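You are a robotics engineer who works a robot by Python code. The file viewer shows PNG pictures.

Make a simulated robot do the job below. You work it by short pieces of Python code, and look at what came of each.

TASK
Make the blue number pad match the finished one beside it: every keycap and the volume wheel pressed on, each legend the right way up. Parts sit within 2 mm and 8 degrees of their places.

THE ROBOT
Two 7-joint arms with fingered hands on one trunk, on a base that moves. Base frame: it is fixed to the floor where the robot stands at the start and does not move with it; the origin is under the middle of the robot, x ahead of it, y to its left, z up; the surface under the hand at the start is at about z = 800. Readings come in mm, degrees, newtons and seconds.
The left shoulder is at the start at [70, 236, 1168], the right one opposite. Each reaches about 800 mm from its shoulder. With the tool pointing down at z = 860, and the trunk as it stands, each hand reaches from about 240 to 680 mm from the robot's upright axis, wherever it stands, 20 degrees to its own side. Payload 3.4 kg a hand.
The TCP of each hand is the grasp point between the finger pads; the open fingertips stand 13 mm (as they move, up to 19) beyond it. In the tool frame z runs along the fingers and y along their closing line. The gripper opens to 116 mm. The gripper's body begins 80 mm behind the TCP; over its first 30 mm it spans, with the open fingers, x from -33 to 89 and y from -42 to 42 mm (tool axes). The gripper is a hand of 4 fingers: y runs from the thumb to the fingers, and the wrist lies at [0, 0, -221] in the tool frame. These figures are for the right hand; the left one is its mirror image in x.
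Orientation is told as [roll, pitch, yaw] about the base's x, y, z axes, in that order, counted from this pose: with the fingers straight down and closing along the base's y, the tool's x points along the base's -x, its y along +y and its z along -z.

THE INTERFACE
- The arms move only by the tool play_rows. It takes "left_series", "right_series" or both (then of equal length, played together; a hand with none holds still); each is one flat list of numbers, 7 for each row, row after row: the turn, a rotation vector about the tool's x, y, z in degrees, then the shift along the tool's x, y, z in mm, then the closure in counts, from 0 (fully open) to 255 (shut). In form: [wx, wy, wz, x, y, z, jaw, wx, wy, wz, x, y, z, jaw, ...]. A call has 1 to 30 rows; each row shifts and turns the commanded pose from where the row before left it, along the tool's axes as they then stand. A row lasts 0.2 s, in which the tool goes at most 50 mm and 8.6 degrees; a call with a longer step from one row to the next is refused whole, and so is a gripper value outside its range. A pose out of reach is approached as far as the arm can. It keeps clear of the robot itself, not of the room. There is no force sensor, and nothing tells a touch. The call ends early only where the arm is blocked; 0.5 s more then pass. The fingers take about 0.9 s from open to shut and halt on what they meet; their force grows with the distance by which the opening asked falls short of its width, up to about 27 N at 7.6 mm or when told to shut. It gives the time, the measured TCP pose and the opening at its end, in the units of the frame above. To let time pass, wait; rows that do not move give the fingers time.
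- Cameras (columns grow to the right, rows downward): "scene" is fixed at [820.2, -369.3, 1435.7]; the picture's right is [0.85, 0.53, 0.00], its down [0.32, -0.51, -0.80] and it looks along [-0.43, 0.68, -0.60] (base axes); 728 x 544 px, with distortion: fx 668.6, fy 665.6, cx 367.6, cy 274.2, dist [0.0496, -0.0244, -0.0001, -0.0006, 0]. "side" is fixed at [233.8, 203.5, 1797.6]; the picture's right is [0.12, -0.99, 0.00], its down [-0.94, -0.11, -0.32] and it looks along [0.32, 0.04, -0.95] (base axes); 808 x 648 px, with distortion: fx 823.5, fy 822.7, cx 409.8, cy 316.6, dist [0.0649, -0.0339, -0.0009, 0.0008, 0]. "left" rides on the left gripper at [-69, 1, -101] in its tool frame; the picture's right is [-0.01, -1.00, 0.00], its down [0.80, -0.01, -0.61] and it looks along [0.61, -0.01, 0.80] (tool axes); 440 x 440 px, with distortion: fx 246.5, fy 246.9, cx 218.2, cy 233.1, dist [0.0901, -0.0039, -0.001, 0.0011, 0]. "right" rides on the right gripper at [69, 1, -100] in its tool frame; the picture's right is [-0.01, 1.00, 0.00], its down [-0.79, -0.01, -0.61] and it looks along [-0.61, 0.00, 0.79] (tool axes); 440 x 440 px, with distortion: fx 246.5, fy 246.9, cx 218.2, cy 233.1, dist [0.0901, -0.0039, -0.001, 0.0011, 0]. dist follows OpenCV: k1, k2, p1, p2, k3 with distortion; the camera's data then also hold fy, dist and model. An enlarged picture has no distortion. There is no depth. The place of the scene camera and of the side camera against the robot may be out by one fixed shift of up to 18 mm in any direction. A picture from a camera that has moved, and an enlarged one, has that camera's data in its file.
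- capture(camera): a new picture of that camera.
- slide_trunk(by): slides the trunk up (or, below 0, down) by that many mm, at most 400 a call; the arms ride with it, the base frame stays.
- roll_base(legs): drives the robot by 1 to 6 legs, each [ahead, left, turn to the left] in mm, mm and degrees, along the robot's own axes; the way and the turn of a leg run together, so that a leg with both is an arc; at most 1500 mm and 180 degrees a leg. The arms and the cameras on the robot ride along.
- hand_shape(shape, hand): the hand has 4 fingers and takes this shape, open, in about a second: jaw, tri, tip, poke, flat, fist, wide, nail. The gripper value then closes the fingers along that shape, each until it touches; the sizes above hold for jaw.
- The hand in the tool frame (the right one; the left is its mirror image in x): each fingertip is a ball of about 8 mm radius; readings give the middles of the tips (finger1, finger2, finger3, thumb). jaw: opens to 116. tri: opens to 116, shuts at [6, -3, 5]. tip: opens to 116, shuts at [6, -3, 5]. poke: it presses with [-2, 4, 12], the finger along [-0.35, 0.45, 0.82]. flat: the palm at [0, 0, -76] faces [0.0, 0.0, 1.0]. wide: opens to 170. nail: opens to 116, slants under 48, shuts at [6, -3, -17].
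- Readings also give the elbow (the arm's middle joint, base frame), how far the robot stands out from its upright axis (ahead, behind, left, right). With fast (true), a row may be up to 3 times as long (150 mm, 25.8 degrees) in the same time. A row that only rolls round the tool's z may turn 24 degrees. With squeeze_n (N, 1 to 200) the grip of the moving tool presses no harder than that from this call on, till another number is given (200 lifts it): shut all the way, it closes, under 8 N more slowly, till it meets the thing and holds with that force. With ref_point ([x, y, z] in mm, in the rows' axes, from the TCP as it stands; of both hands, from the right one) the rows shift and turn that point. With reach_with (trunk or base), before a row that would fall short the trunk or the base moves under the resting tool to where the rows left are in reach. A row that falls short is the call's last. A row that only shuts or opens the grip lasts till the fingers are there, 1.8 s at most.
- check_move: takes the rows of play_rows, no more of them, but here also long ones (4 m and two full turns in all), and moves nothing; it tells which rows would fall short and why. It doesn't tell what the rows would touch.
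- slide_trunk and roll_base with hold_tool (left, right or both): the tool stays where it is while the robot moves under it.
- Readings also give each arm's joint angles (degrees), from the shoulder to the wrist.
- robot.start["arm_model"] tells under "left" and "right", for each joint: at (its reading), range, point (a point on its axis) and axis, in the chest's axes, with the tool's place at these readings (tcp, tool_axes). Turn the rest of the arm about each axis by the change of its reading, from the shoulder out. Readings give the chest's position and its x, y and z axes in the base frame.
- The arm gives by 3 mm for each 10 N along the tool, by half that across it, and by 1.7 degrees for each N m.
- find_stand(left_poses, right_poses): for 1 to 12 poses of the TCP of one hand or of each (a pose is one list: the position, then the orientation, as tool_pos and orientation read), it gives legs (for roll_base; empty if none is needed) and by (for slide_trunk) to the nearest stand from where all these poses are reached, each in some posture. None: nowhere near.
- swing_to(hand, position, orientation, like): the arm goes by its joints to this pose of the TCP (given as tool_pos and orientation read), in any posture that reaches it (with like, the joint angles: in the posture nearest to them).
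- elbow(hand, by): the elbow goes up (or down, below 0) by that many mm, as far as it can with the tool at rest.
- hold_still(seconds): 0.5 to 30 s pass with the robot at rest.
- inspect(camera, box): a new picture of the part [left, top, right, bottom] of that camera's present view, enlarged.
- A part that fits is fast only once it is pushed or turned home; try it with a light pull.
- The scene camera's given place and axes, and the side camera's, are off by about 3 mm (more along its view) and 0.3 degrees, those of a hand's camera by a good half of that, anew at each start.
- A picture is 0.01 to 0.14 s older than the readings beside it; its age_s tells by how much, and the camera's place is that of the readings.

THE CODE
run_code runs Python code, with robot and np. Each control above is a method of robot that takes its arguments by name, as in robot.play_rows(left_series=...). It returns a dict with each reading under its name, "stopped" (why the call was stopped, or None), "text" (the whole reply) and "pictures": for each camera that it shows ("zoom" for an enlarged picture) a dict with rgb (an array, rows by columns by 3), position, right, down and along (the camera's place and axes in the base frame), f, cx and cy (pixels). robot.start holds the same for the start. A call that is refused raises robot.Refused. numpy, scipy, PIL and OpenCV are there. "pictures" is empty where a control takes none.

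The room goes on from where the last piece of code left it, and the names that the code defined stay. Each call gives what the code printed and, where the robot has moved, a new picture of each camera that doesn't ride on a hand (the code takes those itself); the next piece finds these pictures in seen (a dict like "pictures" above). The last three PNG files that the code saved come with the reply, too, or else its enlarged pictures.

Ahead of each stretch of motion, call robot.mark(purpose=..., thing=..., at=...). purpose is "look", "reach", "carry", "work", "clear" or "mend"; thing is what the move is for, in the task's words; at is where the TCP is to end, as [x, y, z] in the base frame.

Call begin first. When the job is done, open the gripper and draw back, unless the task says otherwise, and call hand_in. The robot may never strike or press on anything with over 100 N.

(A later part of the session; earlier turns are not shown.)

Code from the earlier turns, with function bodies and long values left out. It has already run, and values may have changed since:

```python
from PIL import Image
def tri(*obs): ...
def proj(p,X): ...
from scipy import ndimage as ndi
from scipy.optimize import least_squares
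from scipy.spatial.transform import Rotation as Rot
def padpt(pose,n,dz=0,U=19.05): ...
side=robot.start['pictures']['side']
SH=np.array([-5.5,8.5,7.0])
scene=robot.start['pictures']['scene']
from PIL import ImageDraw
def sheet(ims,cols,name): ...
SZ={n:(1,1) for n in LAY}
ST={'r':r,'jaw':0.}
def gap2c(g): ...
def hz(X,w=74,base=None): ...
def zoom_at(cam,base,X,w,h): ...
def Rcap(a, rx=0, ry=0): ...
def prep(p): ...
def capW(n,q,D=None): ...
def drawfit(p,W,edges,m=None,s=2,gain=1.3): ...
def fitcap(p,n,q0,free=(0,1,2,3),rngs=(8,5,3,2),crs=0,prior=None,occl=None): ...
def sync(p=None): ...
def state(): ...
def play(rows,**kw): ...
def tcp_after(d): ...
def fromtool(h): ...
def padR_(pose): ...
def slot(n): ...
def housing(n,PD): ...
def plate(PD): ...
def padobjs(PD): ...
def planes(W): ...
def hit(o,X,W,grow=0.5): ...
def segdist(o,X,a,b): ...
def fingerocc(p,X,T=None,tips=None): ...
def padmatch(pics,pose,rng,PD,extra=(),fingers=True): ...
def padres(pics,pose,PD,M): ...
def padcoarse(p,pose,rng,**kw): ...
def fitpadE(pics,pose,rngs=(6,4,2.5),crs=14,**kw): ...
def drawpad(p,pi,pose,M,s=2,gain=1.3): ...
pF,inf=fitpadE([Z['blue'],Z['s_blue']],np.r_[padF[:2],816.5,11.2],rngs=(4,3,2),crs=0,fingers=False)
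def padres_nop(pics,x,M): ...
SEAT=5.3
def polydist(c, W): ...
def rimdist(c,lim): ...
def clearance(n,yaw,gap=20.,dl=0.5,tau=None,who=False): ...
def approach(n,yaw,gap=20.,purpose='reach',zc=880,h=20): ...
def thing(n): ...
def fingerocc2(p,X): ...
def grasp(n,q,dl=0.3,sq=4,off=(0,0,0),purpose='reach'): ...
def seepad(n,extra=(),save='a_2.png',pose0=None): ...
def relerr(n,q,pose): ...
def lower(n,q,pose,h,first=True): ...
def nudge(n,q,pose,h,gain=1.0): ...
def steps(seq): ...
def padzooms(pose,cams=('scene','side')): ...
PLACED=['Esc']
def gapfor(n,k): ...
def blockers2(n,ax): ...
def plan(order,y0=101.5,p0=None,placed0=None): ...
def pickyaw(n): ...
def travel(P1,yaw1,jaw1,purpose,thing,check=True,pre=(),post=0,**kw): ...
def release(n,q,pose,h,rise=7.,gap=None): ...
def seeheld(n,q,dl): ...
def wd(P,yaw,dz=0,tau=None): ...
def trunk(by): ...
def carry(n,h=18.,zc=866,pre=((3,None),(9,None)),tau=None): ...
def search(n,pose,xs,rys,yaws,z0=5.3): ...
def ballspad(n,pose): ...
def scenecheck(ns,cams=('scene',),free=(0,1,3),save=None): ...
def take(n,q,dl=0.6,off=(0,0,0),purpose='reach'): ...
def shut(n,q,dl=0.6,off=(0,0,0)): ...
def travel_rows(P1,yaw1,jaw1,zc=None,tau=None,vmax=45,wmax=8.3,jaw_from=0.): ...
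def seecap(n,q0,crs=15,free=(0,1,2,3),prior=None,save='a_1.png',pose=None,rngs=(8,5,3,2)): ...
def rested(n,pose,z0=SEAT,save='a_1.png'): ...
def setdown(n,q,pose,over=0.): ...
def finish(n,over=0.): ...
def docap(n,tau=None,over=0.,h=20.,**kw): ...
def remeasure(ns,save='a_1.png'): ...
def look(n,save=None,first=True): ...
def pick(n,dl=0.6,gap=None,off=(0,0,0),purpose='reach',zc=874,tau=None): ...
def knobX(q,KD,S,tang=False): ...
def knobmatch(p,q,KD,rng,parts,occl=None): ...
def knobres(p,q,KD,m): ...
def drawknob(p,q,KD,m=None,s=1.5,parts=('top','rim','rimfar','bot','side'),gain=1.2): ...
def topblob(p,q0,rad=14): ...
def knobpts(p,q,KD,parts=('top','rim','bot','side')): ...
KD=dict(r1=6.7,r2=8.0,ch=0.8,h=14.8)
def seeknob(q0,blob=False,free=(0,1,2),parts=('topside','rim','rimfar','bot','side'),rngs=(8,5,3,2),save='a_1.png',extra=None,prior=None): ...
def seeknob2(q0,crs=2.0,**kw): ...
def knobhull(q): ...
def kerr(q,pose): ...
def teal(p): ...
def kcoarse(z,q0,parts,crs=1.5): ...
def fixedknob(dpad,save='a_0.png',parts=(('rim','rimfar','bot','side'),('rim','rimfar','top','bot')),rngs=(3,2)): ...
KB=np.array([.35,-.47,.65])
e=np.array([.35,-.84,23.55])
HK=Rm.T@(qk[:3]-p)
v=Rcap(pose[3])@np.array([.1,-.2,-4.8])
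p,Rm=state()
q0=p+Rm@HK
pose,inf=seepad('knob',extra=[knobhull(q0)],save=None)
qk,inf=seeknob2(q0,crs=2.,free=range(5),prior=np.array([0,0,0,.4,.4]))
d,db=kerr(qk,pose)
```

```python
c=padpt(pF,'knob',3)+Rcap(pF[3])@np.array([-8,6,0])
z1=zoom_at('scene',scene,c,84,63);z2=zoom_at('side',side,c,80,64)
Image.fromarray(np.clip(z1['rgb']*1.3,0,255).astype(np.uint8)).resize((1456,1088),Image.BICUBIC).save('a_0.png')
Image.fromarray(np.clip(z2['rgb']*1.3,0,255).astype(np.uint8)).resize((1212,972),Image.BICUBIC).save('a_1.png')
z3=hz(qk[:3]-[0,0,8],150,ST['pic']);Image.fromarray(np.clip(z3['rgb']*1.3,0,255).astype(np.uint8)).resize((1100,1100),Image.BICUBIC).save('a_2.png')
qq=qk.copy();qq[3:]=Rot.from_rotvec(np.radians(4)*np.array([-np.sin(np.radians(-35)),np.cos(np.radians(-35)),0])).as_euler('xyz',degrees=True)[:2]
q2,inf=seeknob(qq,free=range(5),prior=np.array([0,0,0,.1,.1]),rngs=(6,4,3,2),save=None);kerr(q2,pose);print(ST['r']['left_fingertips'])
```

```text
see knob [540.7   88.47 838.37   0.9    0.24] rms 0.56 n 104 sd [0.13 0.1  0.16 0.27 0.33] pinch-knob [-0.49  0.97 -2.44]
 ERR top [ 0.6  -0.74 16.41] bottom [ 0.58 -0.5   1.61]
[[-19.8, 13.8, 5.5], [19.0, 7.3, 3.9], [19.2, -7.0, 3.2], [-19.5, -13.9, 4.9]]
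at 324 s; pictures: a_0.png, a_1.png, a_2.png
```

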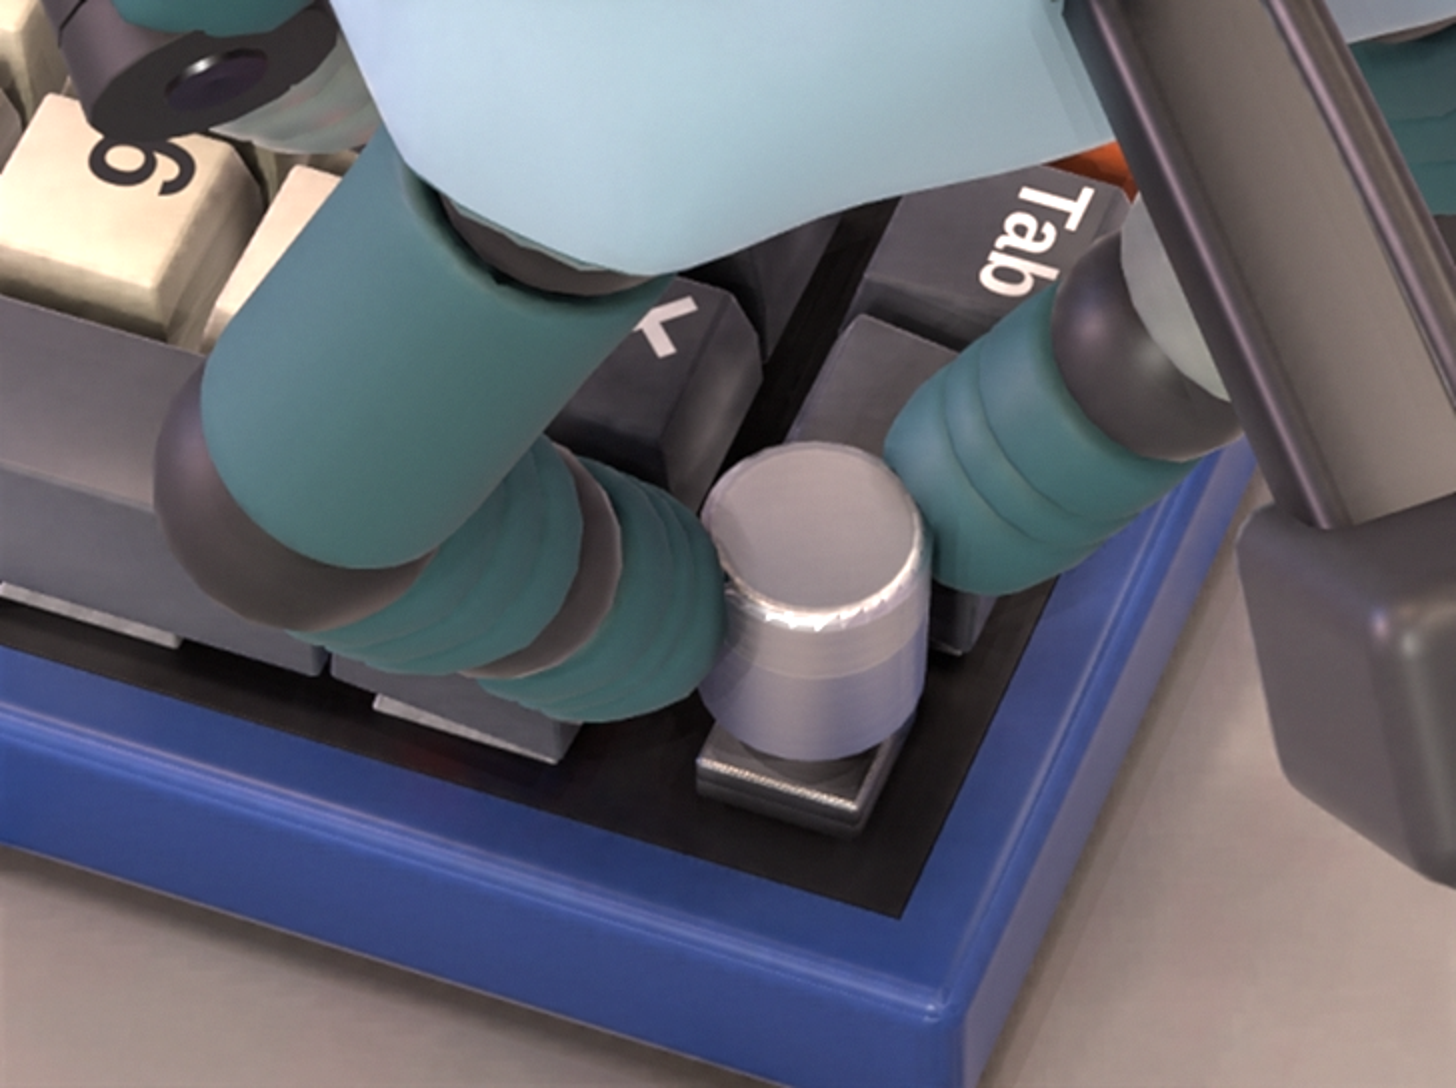

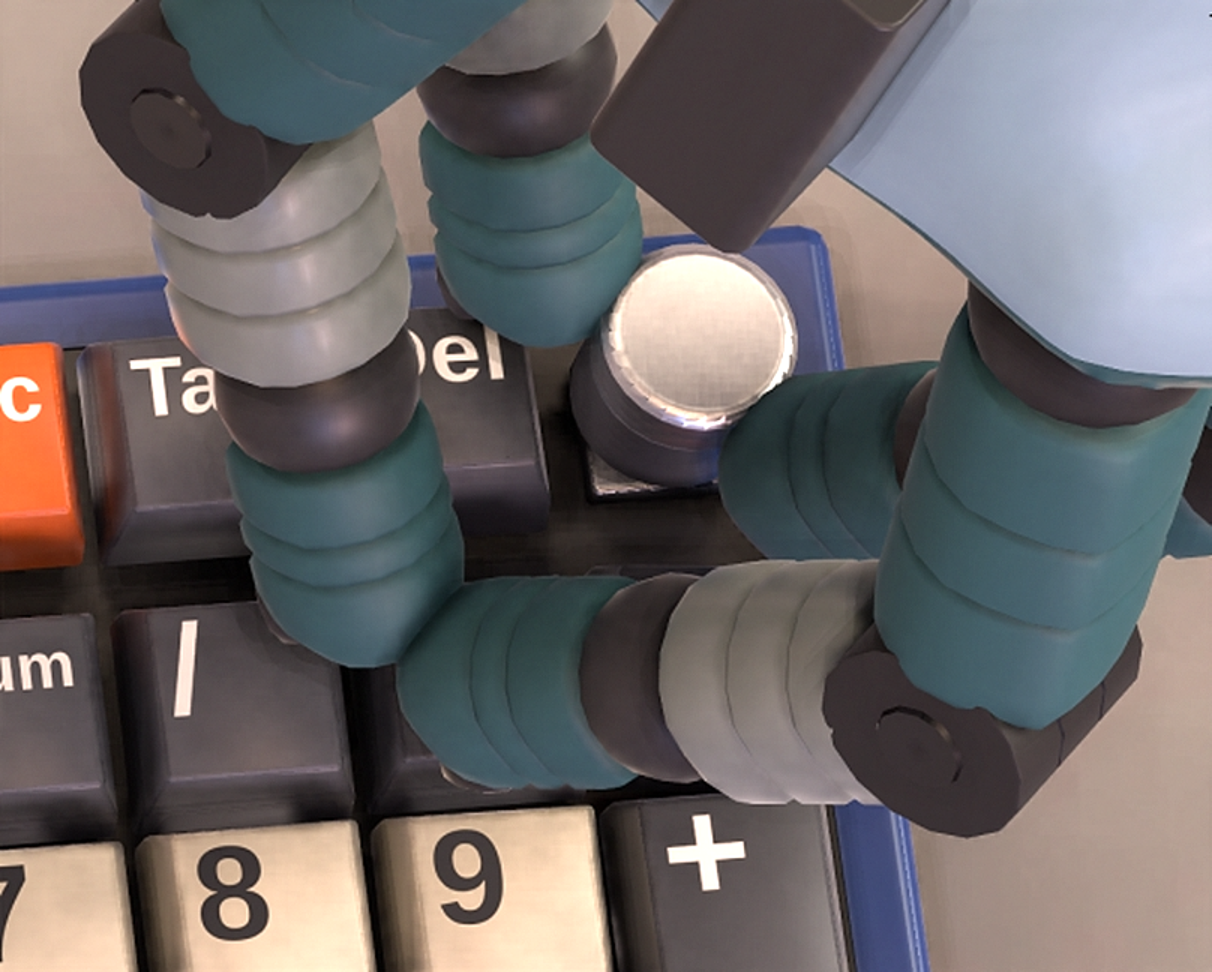

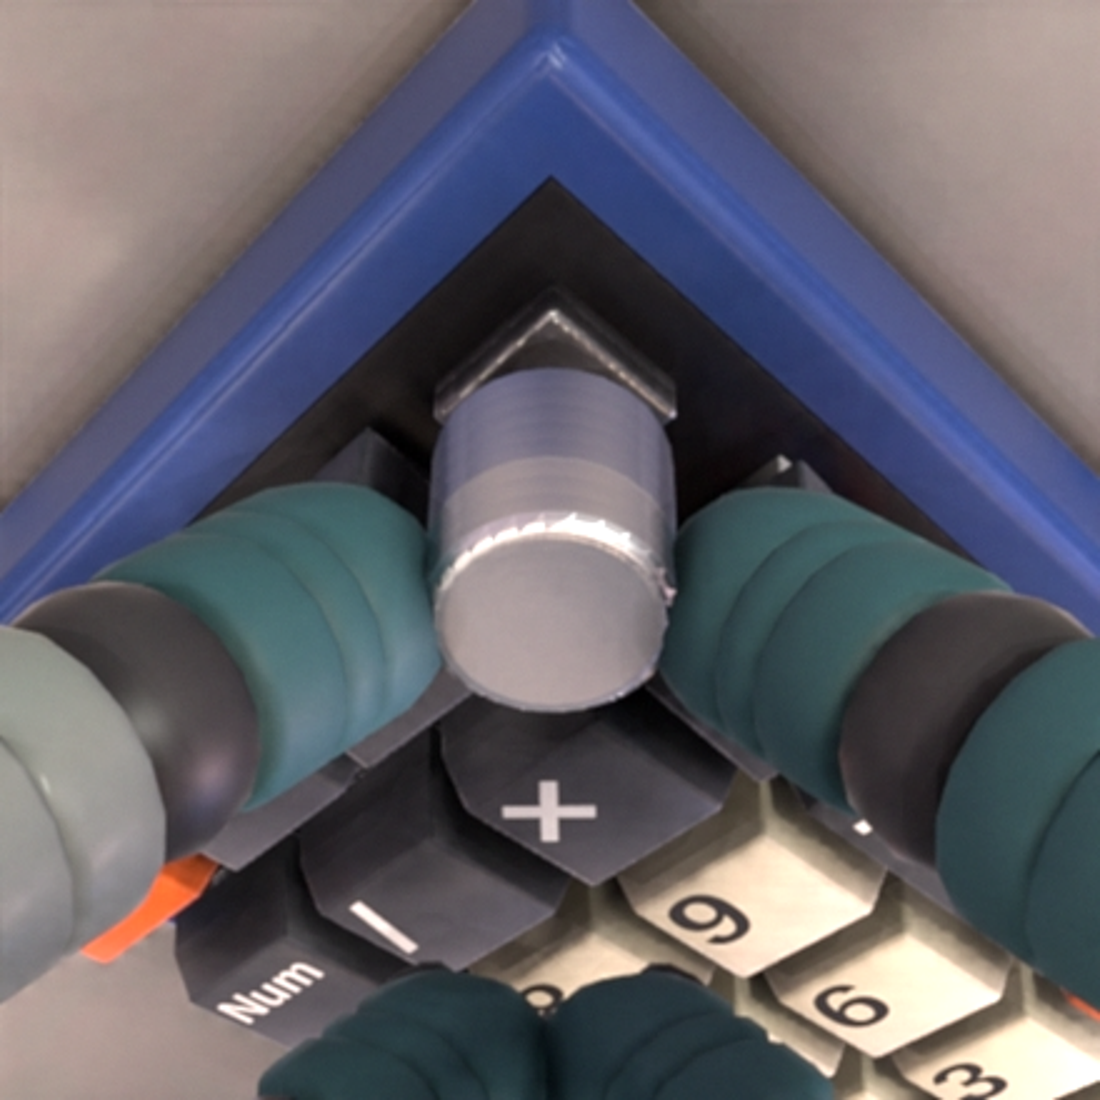

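```python
def tilt2(t,az): 
    return Rot.from_rotvec(np.radians(t)*np.array([-np.sin(np.radians(az)),np.cos(np.radians(az)),0])).as_euler('xyz',degrees=True)[:2]
for t in (3,5,7):
    qq=qk.copy();qq[3:]=tilt2(t,-35);print(t,Rcap(0,qq[3],qq[4])[:,2].round(3))
    q2,inf=seeknob2(qq,crs=.9,free=range(5),prior=np.array([0,0,0,.1,.1]),save='a_%d.png'%(t//2-1));kerr(q2,pose)
```

```text
3 [ 0.043 -0.03   0.999]
 see knob [541.33  88.16 838.68   1.94   2.67] rms 0.40 n 106 sd [0.11 0.09 0.15 0.21 0.2 ] pinch-knob [-1.11  1.28 -2.74]
 ERR top [ 1.15 -1.17 16.71] bottom [ 0.57 -0.55  1.93]
5 [ 0.071 -0.05   0.996]
 see knob [541.33  88.17 838.66   1.92   2.72] rms 0.39 n 106 sd [0.11 0.09 0.15 0.2  0.2 ] pinch-knob [-1.11  1.27 -2.72]
 ERR top [ 1.15 -1.16 16.7 ] bottom [ 0.56 -0.54  1.92]
7 [ 0.1   -0.07   0.993]
 see knob [541.4   88.08 838.77   2.17   2.75] rms 0.55 n 108 sd [0.11 0.09 0.15 0.21 0.2 ] pinch-knob [-1.18  1.36 -2.83]
 ERR top [ 1.21 -1.26 16.8 ] bottom [ 0.62 -0.58  2.03]
at 324 s; pictures: a_0.png, a_1.png, a_2.png
```

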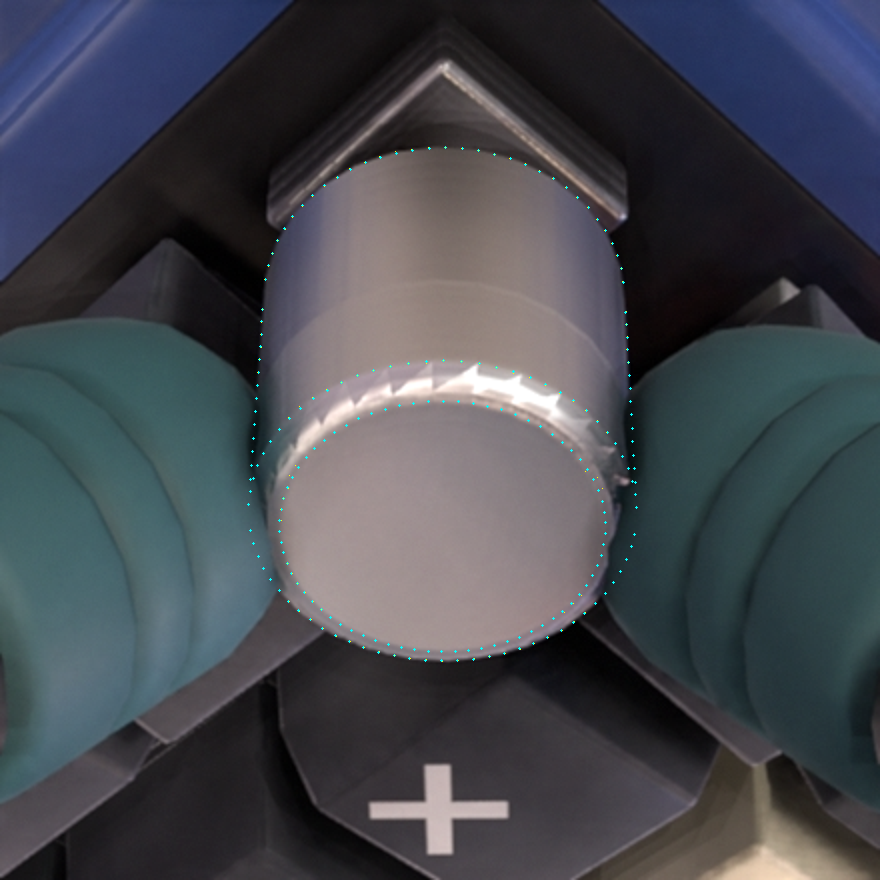

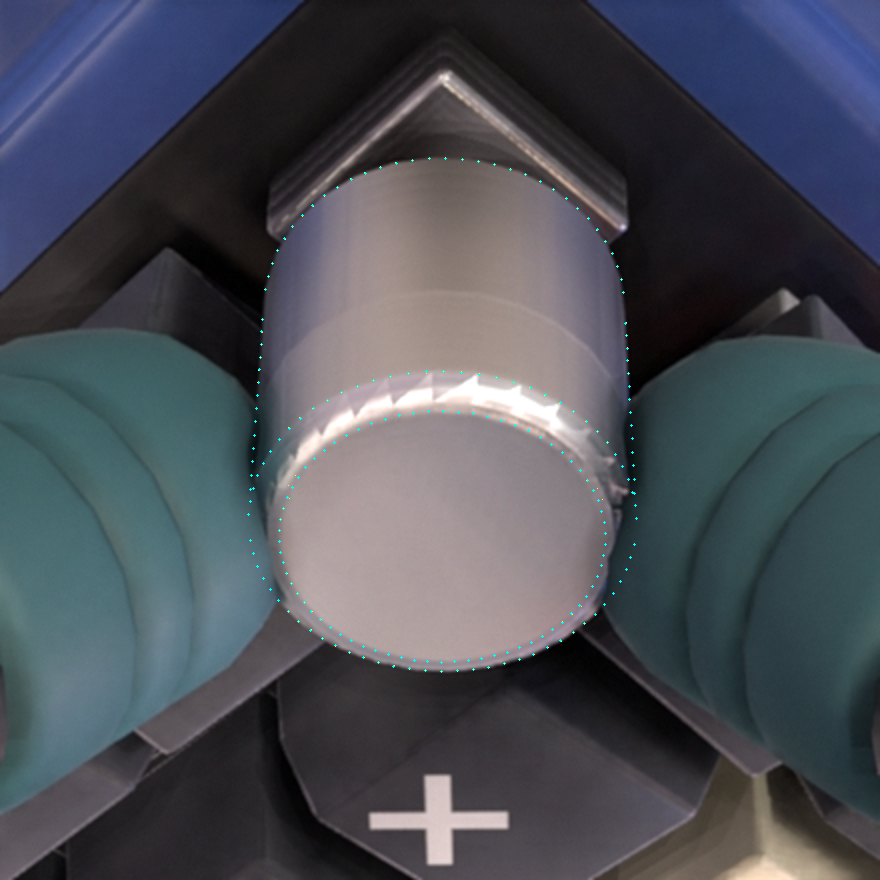

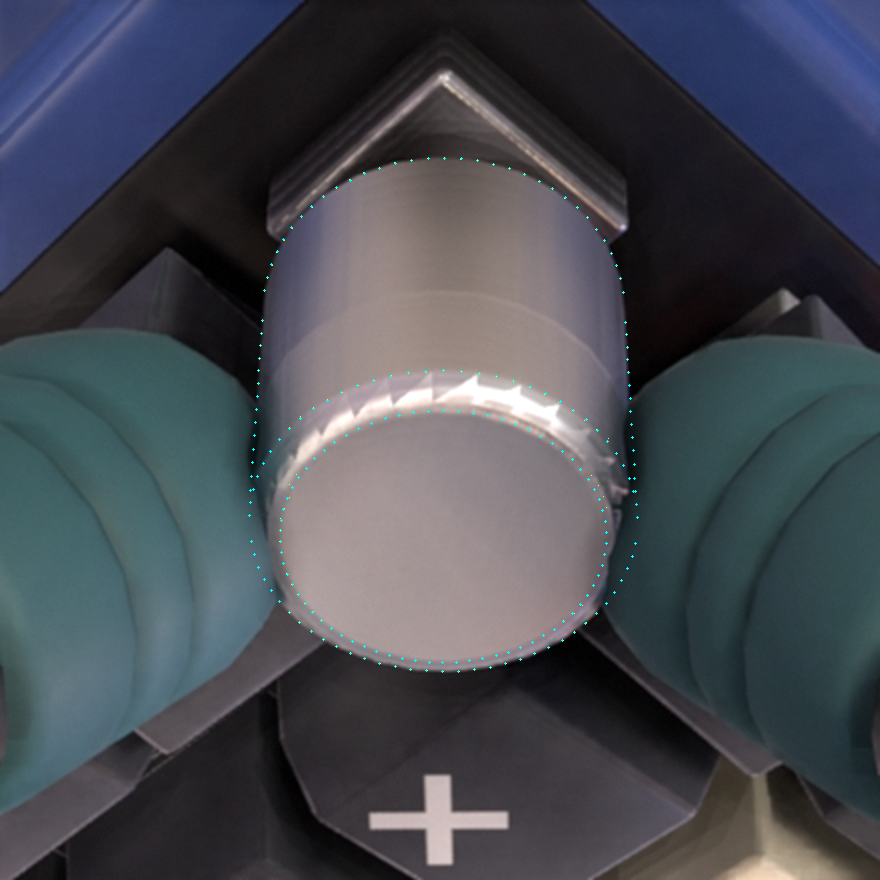

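```python
robot.mark(purpose='clear',thing=thing('knob'),at=tcp_after(np.array([0,0,26.])))
play(steps([([0,0,0],0,gap2c(22.)),([0,0,3],0,None),([0,0,10],0,None),([0,0,13],0,None)]))
PLACED.append('knob')
pose,inf=seepad('knob',save='a_2.png')
qk,inf=seeknob2(padpt(pose,'knob',10.7),crs=3.,free=range(5),prior=np.array([0,0,0,.4,.4]))
d,db=kerr(qk,pose)
X=fixedknob(d)
```

```text
t 326.1 pinch [537.41  91.86 861.63] read [538.1  90.4 860.4] ori [  0.01  19.68 -35.09] gap 23.6 q [ 65  25 -85  96 -98  99 -38] 
 pad [482.21 107.79 823.66  11.33] rms 0.68 n 2076 sd [0.02 0.02 0.03 0.02]
 see knob [538.62  89.27 834.8   -0.16  -0.35] rms 0.58 n 161 sd [0.11 0.08 0.19 0.2  0.21] pinch-knob [-1.21  2.59 26.82]
 ERR top [ 0.25 -0.66 11.14] bottom [ 0.33 -0.72 -3.66]
 fixed [-0.03 -0.23 10.28] [0.25, 0.25] [131, 175] [array([ 0.44, -0.83, 11.14]), array([-0.53, -0.17, 11.14])]
at 326 s; pictures: scene, side, a_2.png, a_1.png, a_0.png
```

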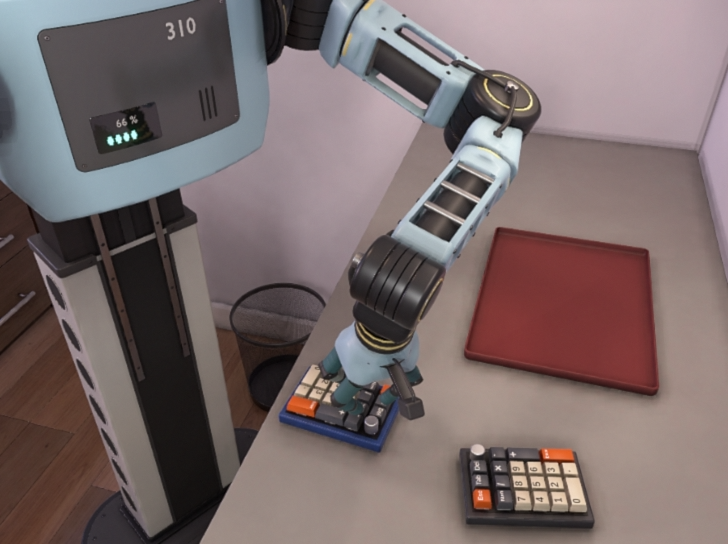

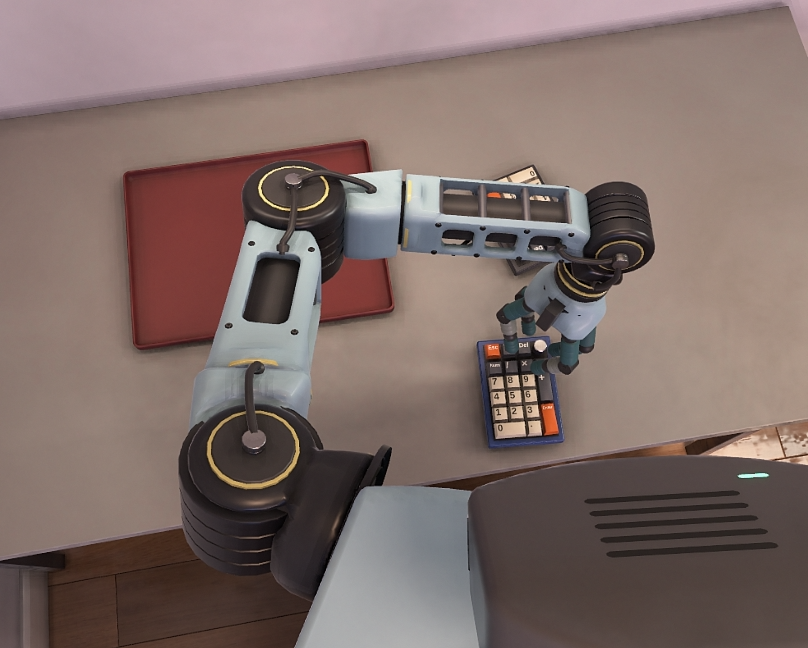

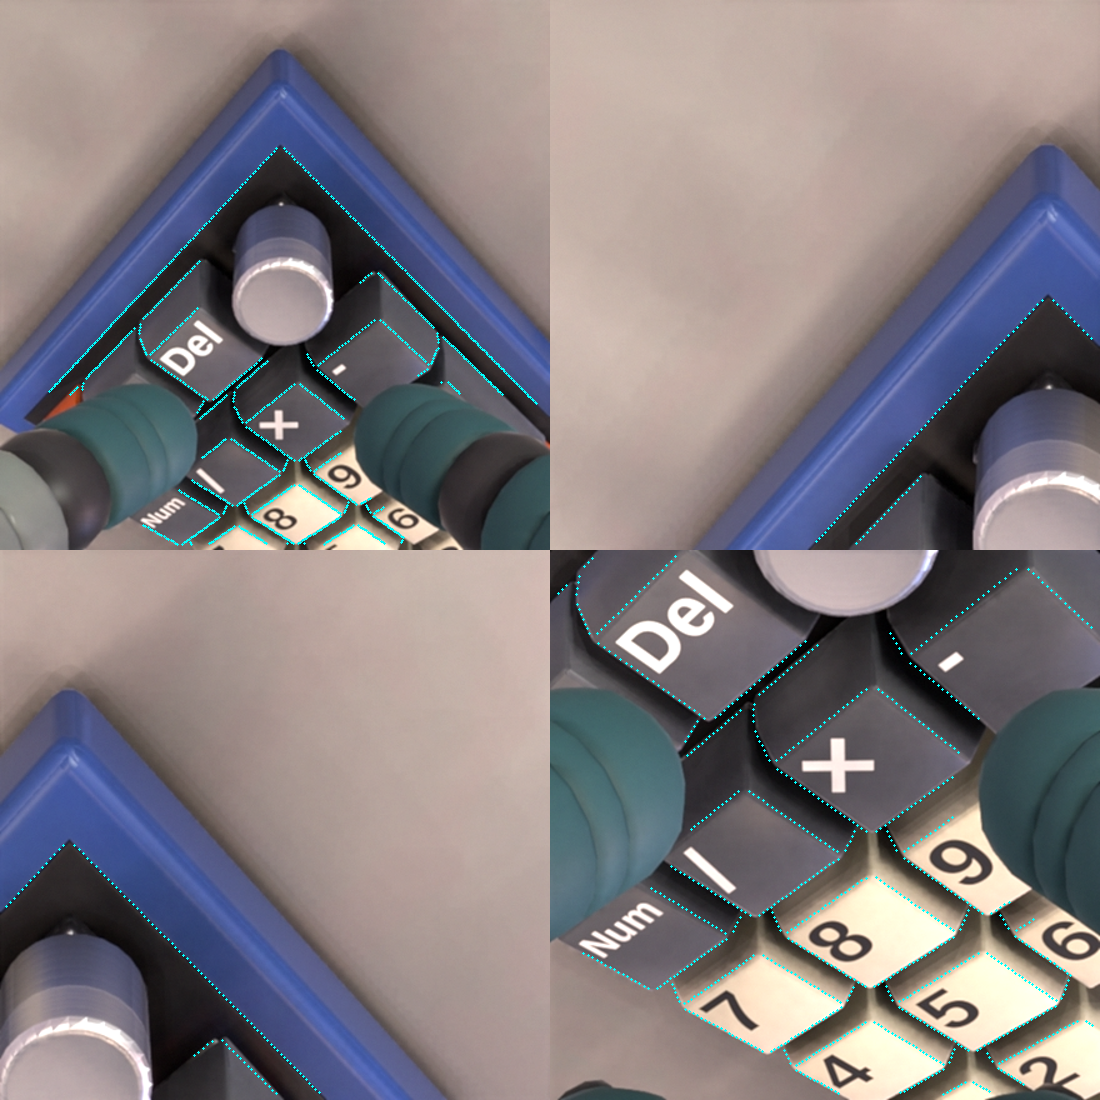

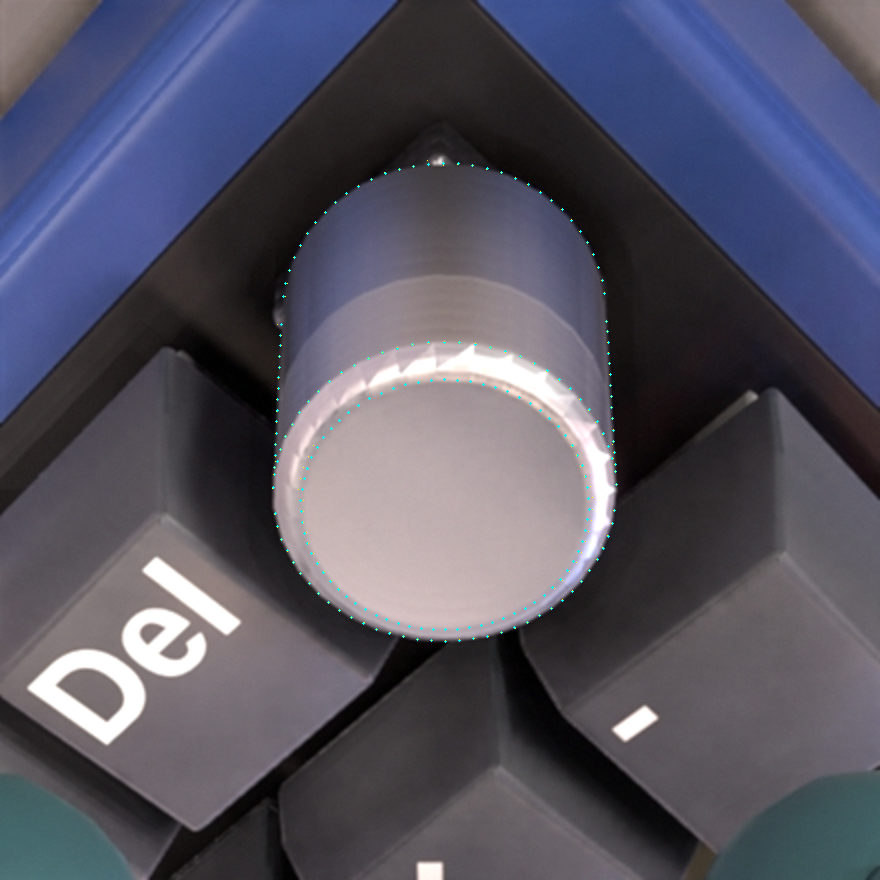

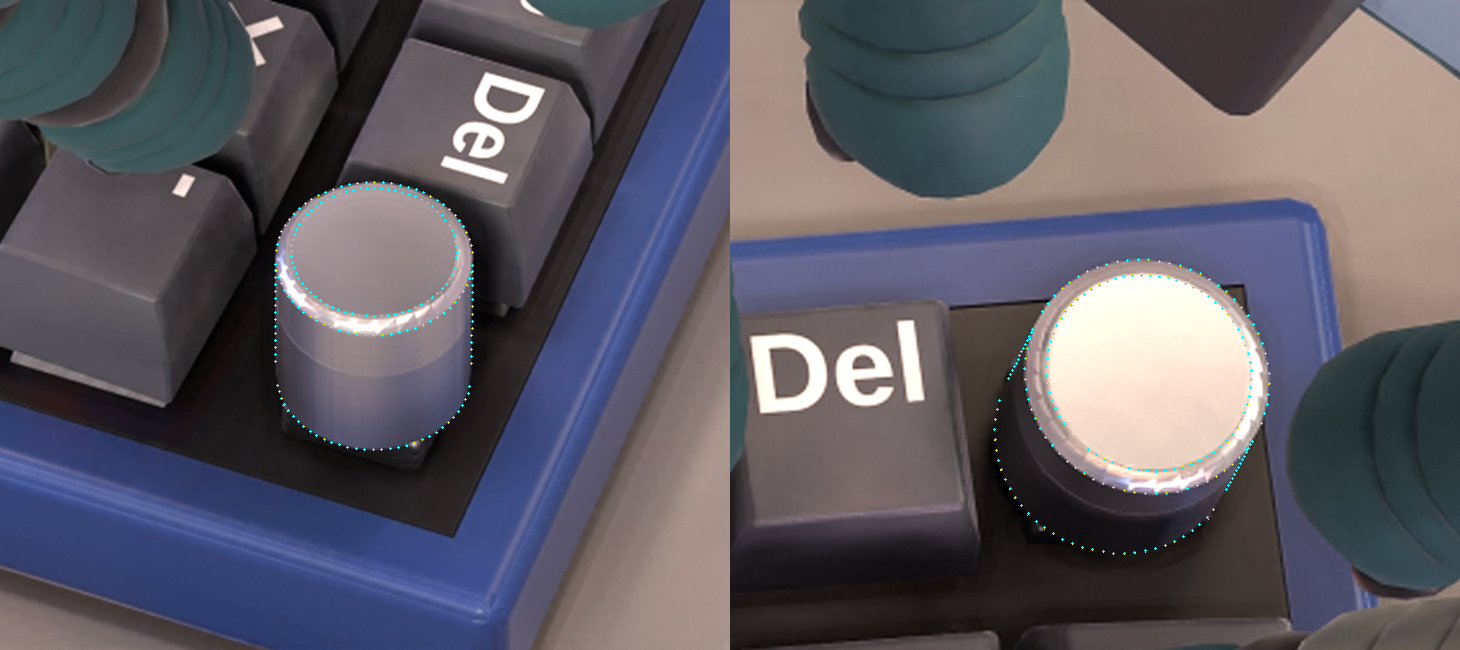

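```python
def capnow(n,pose,save=None,z0=None):
    q0=np.r_[padpt(pose,n,SEAT if z0 is None else z0),pose[3]]
    w=80 if n not in SZ or SZ[n]==(1,1) else 120
    others=[capW(m,np.r_[padpt(pose,m,SEAT),pose[3]]) for m in PLACED if m!=n and m!='knob']+[knobhull(padpt(pose,'knob',10.5))]
    def occ(p,X):
        m=np.zeros(len(X),bool)
        for W in others:
            if np.linalg.norm(W.mean(0)-X.mean(0))<50: m|=hit(p['position'],X,W,.45)
        return m
    z=hz(q0[:3]-[0,0,4],w,ST['pic']);q,inf=fitcap(z,n,q0,free=range(6),prior=np.array([.5,.5,.5,.1,.1,.1]),occl=occ,rngs=(8,6,4,2))
    d,db,ey=relerr(n,q,pose);print(n,'top',d.round(2),'bottom',db.round(2),'yaw %.2f'%ey,'tilt',q[4:].round(1),'rms %.2f'%inf['rms'],inf['n'])
    return drawfit(z,capW(n,q),inf['E'],inf['m'],1.4)
sheet([capnow(n,pose) for n in ('-','Del','x','9')],2,'a_0.png')
```

```text
- top [ 0.47 -0.52  6.22] bottom [ 0.7  -0.67 -2.77] yaw -3.29 tilt [-0.9 -1.5] rms 0.61 125
Del top [ 0.5  -0.39  6.2 ] bottom [ 0.52 -0.49 -2.8 ] yaw 0.17 tilt [-0.6 -0.1] rms 0.42 122
x top [ 0.66 -0.72  6.13] bottom [ 0.73 -0.77 -2.87] yaw -0.13 tilt [-0.3 -0.4] rms 0.51 120
9 top [-0.58  0.19  4.88] bottom [-0.6   0.25 -4.12] yaw -0.56 tilt [0.4 0.2] rms 0.13 51
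at 326 s; pictures: a_0.png
```

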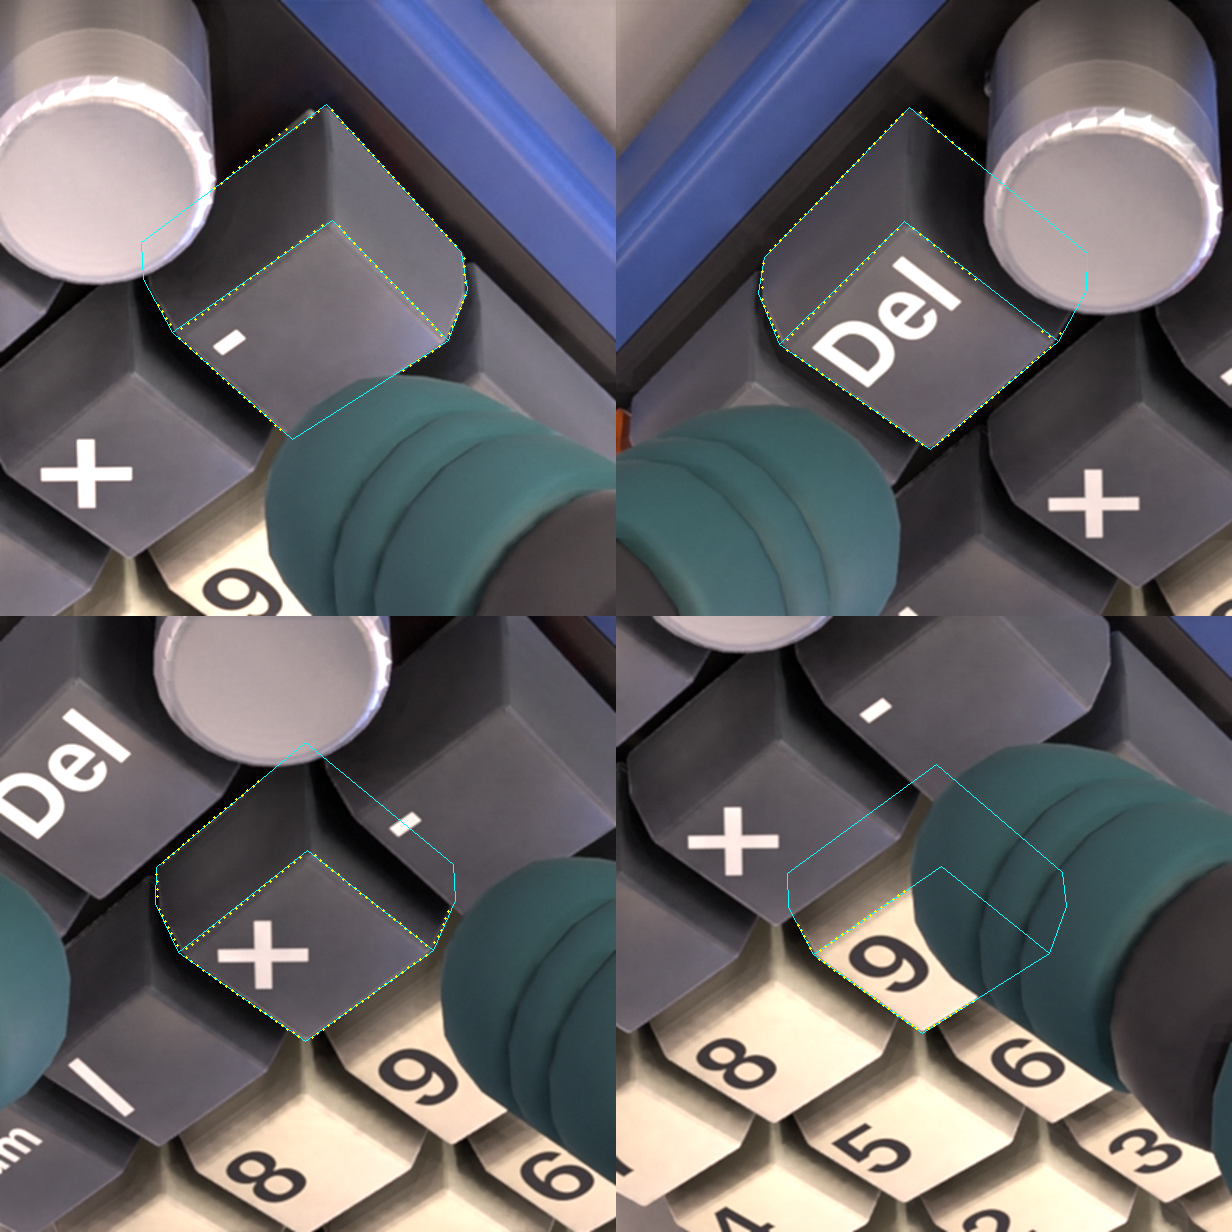

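```python
robot.mark(purpose='reach',thing=thing('knob'),at=tcp_after(np.zeros(3)))
r=robot.hand_shape(shape='poke',hand='left');ST['r']=r;sync();print(r['text'])
Image.fromarray(ST['pic']['rgb']).resize((880,880),Image.BICUBIC).save('a_0.png')
p,Rm=state()
z1=zoom_at('scene',scene,p-SH+[0,0,25],160,120);z2=zoom_at('side',side,p-SH+[0,0,25],140,112)
Image.fromarray(z1['rgb']).save('a_1.png');Image.fromarray(z2['rgb']).save('a_2.png')
```

```text
time_s: 327.7
left_tool_pos: [524.9, 99.7, 871.5]
left_orientation: [0.0, 19.8, -35.0]
left_finger_gap: 0.0
left_shape: poke
left_fingertips: [[-19.0, 12.6, -18.2], [18.6, 12.4, -18.5], [19.6, -11.1, -17.0], [-3.0, 3.0, 6.6]]
left_joint angles: [64.8, 24.7, -85.4, 96.3, -98.1, 98.8, -38.2]
left_elbow: [539.0, 355.9, 1111.8]
right_tool_pos: [347.1, -292.8, 1104.9]
right_orientation: [0.0, 0.1, -14.9]
right_finger_gap: 116.1
right_shape: jaw
right_fingertips: [[18.5, 65.9, 5.0], [-18.1, 65.8, 4.6], [-18.4, -66.1, 5.1], [18.9, -66.0, 5.4]]
right_joint angles: [99.6, 100.3, -74.3, 136.9, -72.3, 108.2, 129.2]
right_elbow: [73.3, -382.8, 1224.9]
trunk travel left (down, up): [-727.0, 213.0]
robot x, y, heading: [157.3, 125.5, -15.0]
stands out: [486.0, 263.0, 384.0, 578.0]
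chest position: [160.3, 120.1, 1220.5]
chest axes: [[0.9665, -0.2568, -0.002], [0.2568, 0.9665, 0.0011], [0.0016, -0.0016, 1.0]]
at 328 s; pictures: scene, side, a_0.png, a_1.png, a_2.png
```

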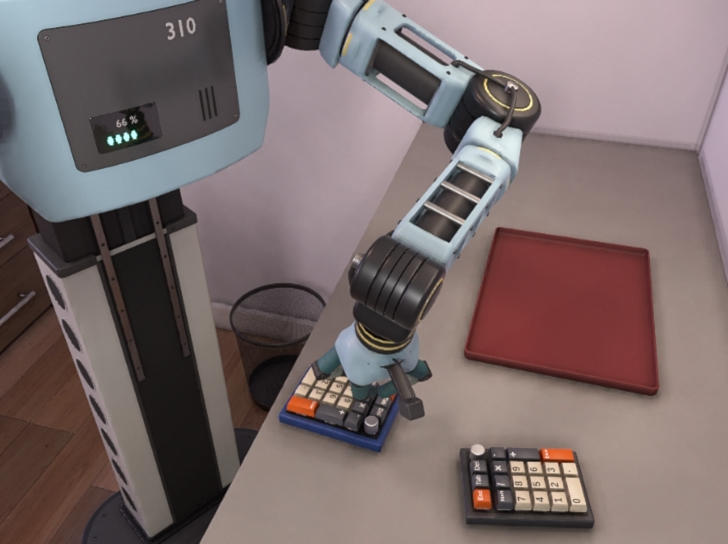

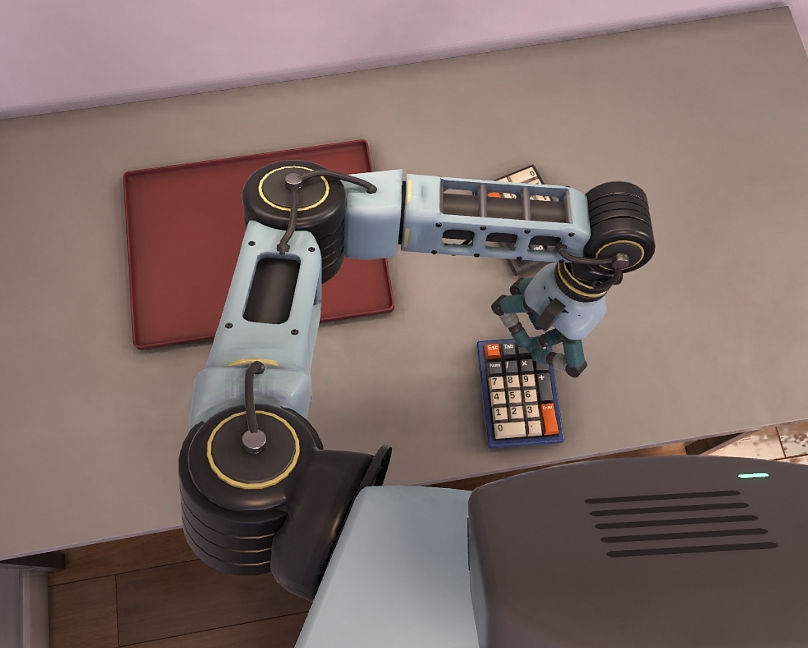

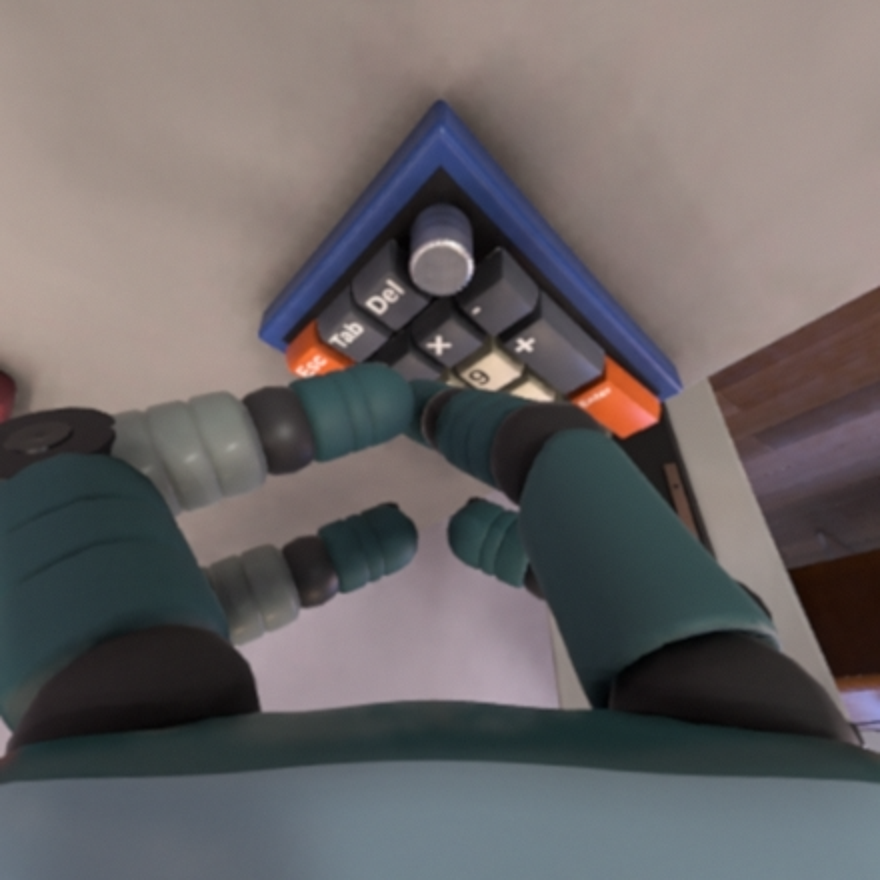

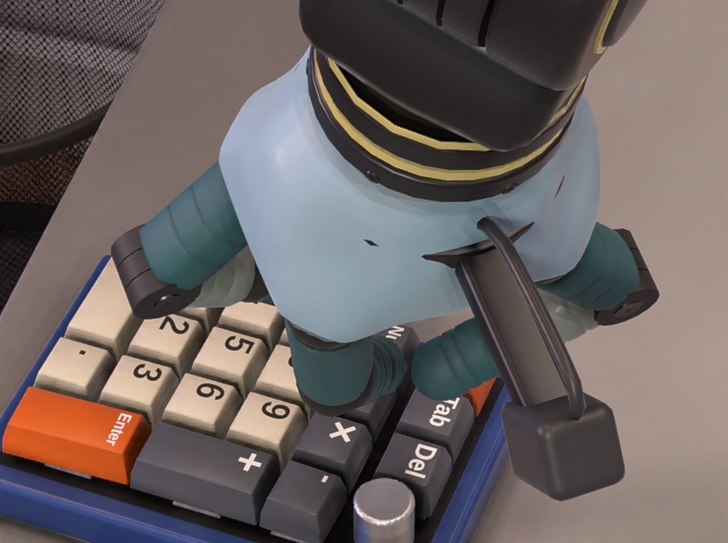

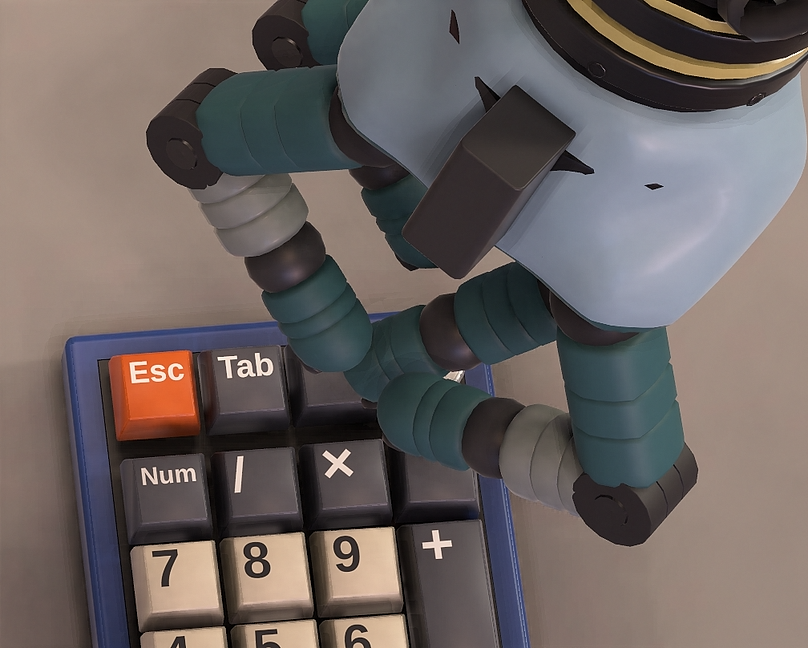

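```python
p,Rm=state();TB=np.array([-3,3,6.3]);c=p+Rm@TB
zh=hz(c,80,ST['pic']);zs=zoom_at('side',side,c-SH,50,40);zc_=zoom_at('scene',scene,c-SH,60,45)
for i,z in enumerate((zh,zs,zc_)):
    im=Image.fromarray(np.clip(z['rgb']*1.7,0,255).astype(np.uint8));im=im.resize((int(im.size[0]*1.5),int(im.size[1]*1.5)),Image.BICUBIC);dr=ImageDraw.Draw(im)
    cc=c if i==0 else c-SH;u=(proj(z,cc)[0]+.5)*1.5
    for k,col in enumerate(('red','lime','blue')):
        dr.line([tuple(u),tuple((proj(z,cc+Rm[:,k]*8)[0]+.5)*1.5)],fill=col,width=2)
    dr.line([tuple(u),tuple((proj(z,cc+Rm@np.array([.35,.45,.82])*8)[0]+.5)*1.5)],fill='yellow',width=2)
    im.save('a_%d.png'%i)
```

```text
at 328 s; pictures: a_0.png, a_1.png, a_2.png
```

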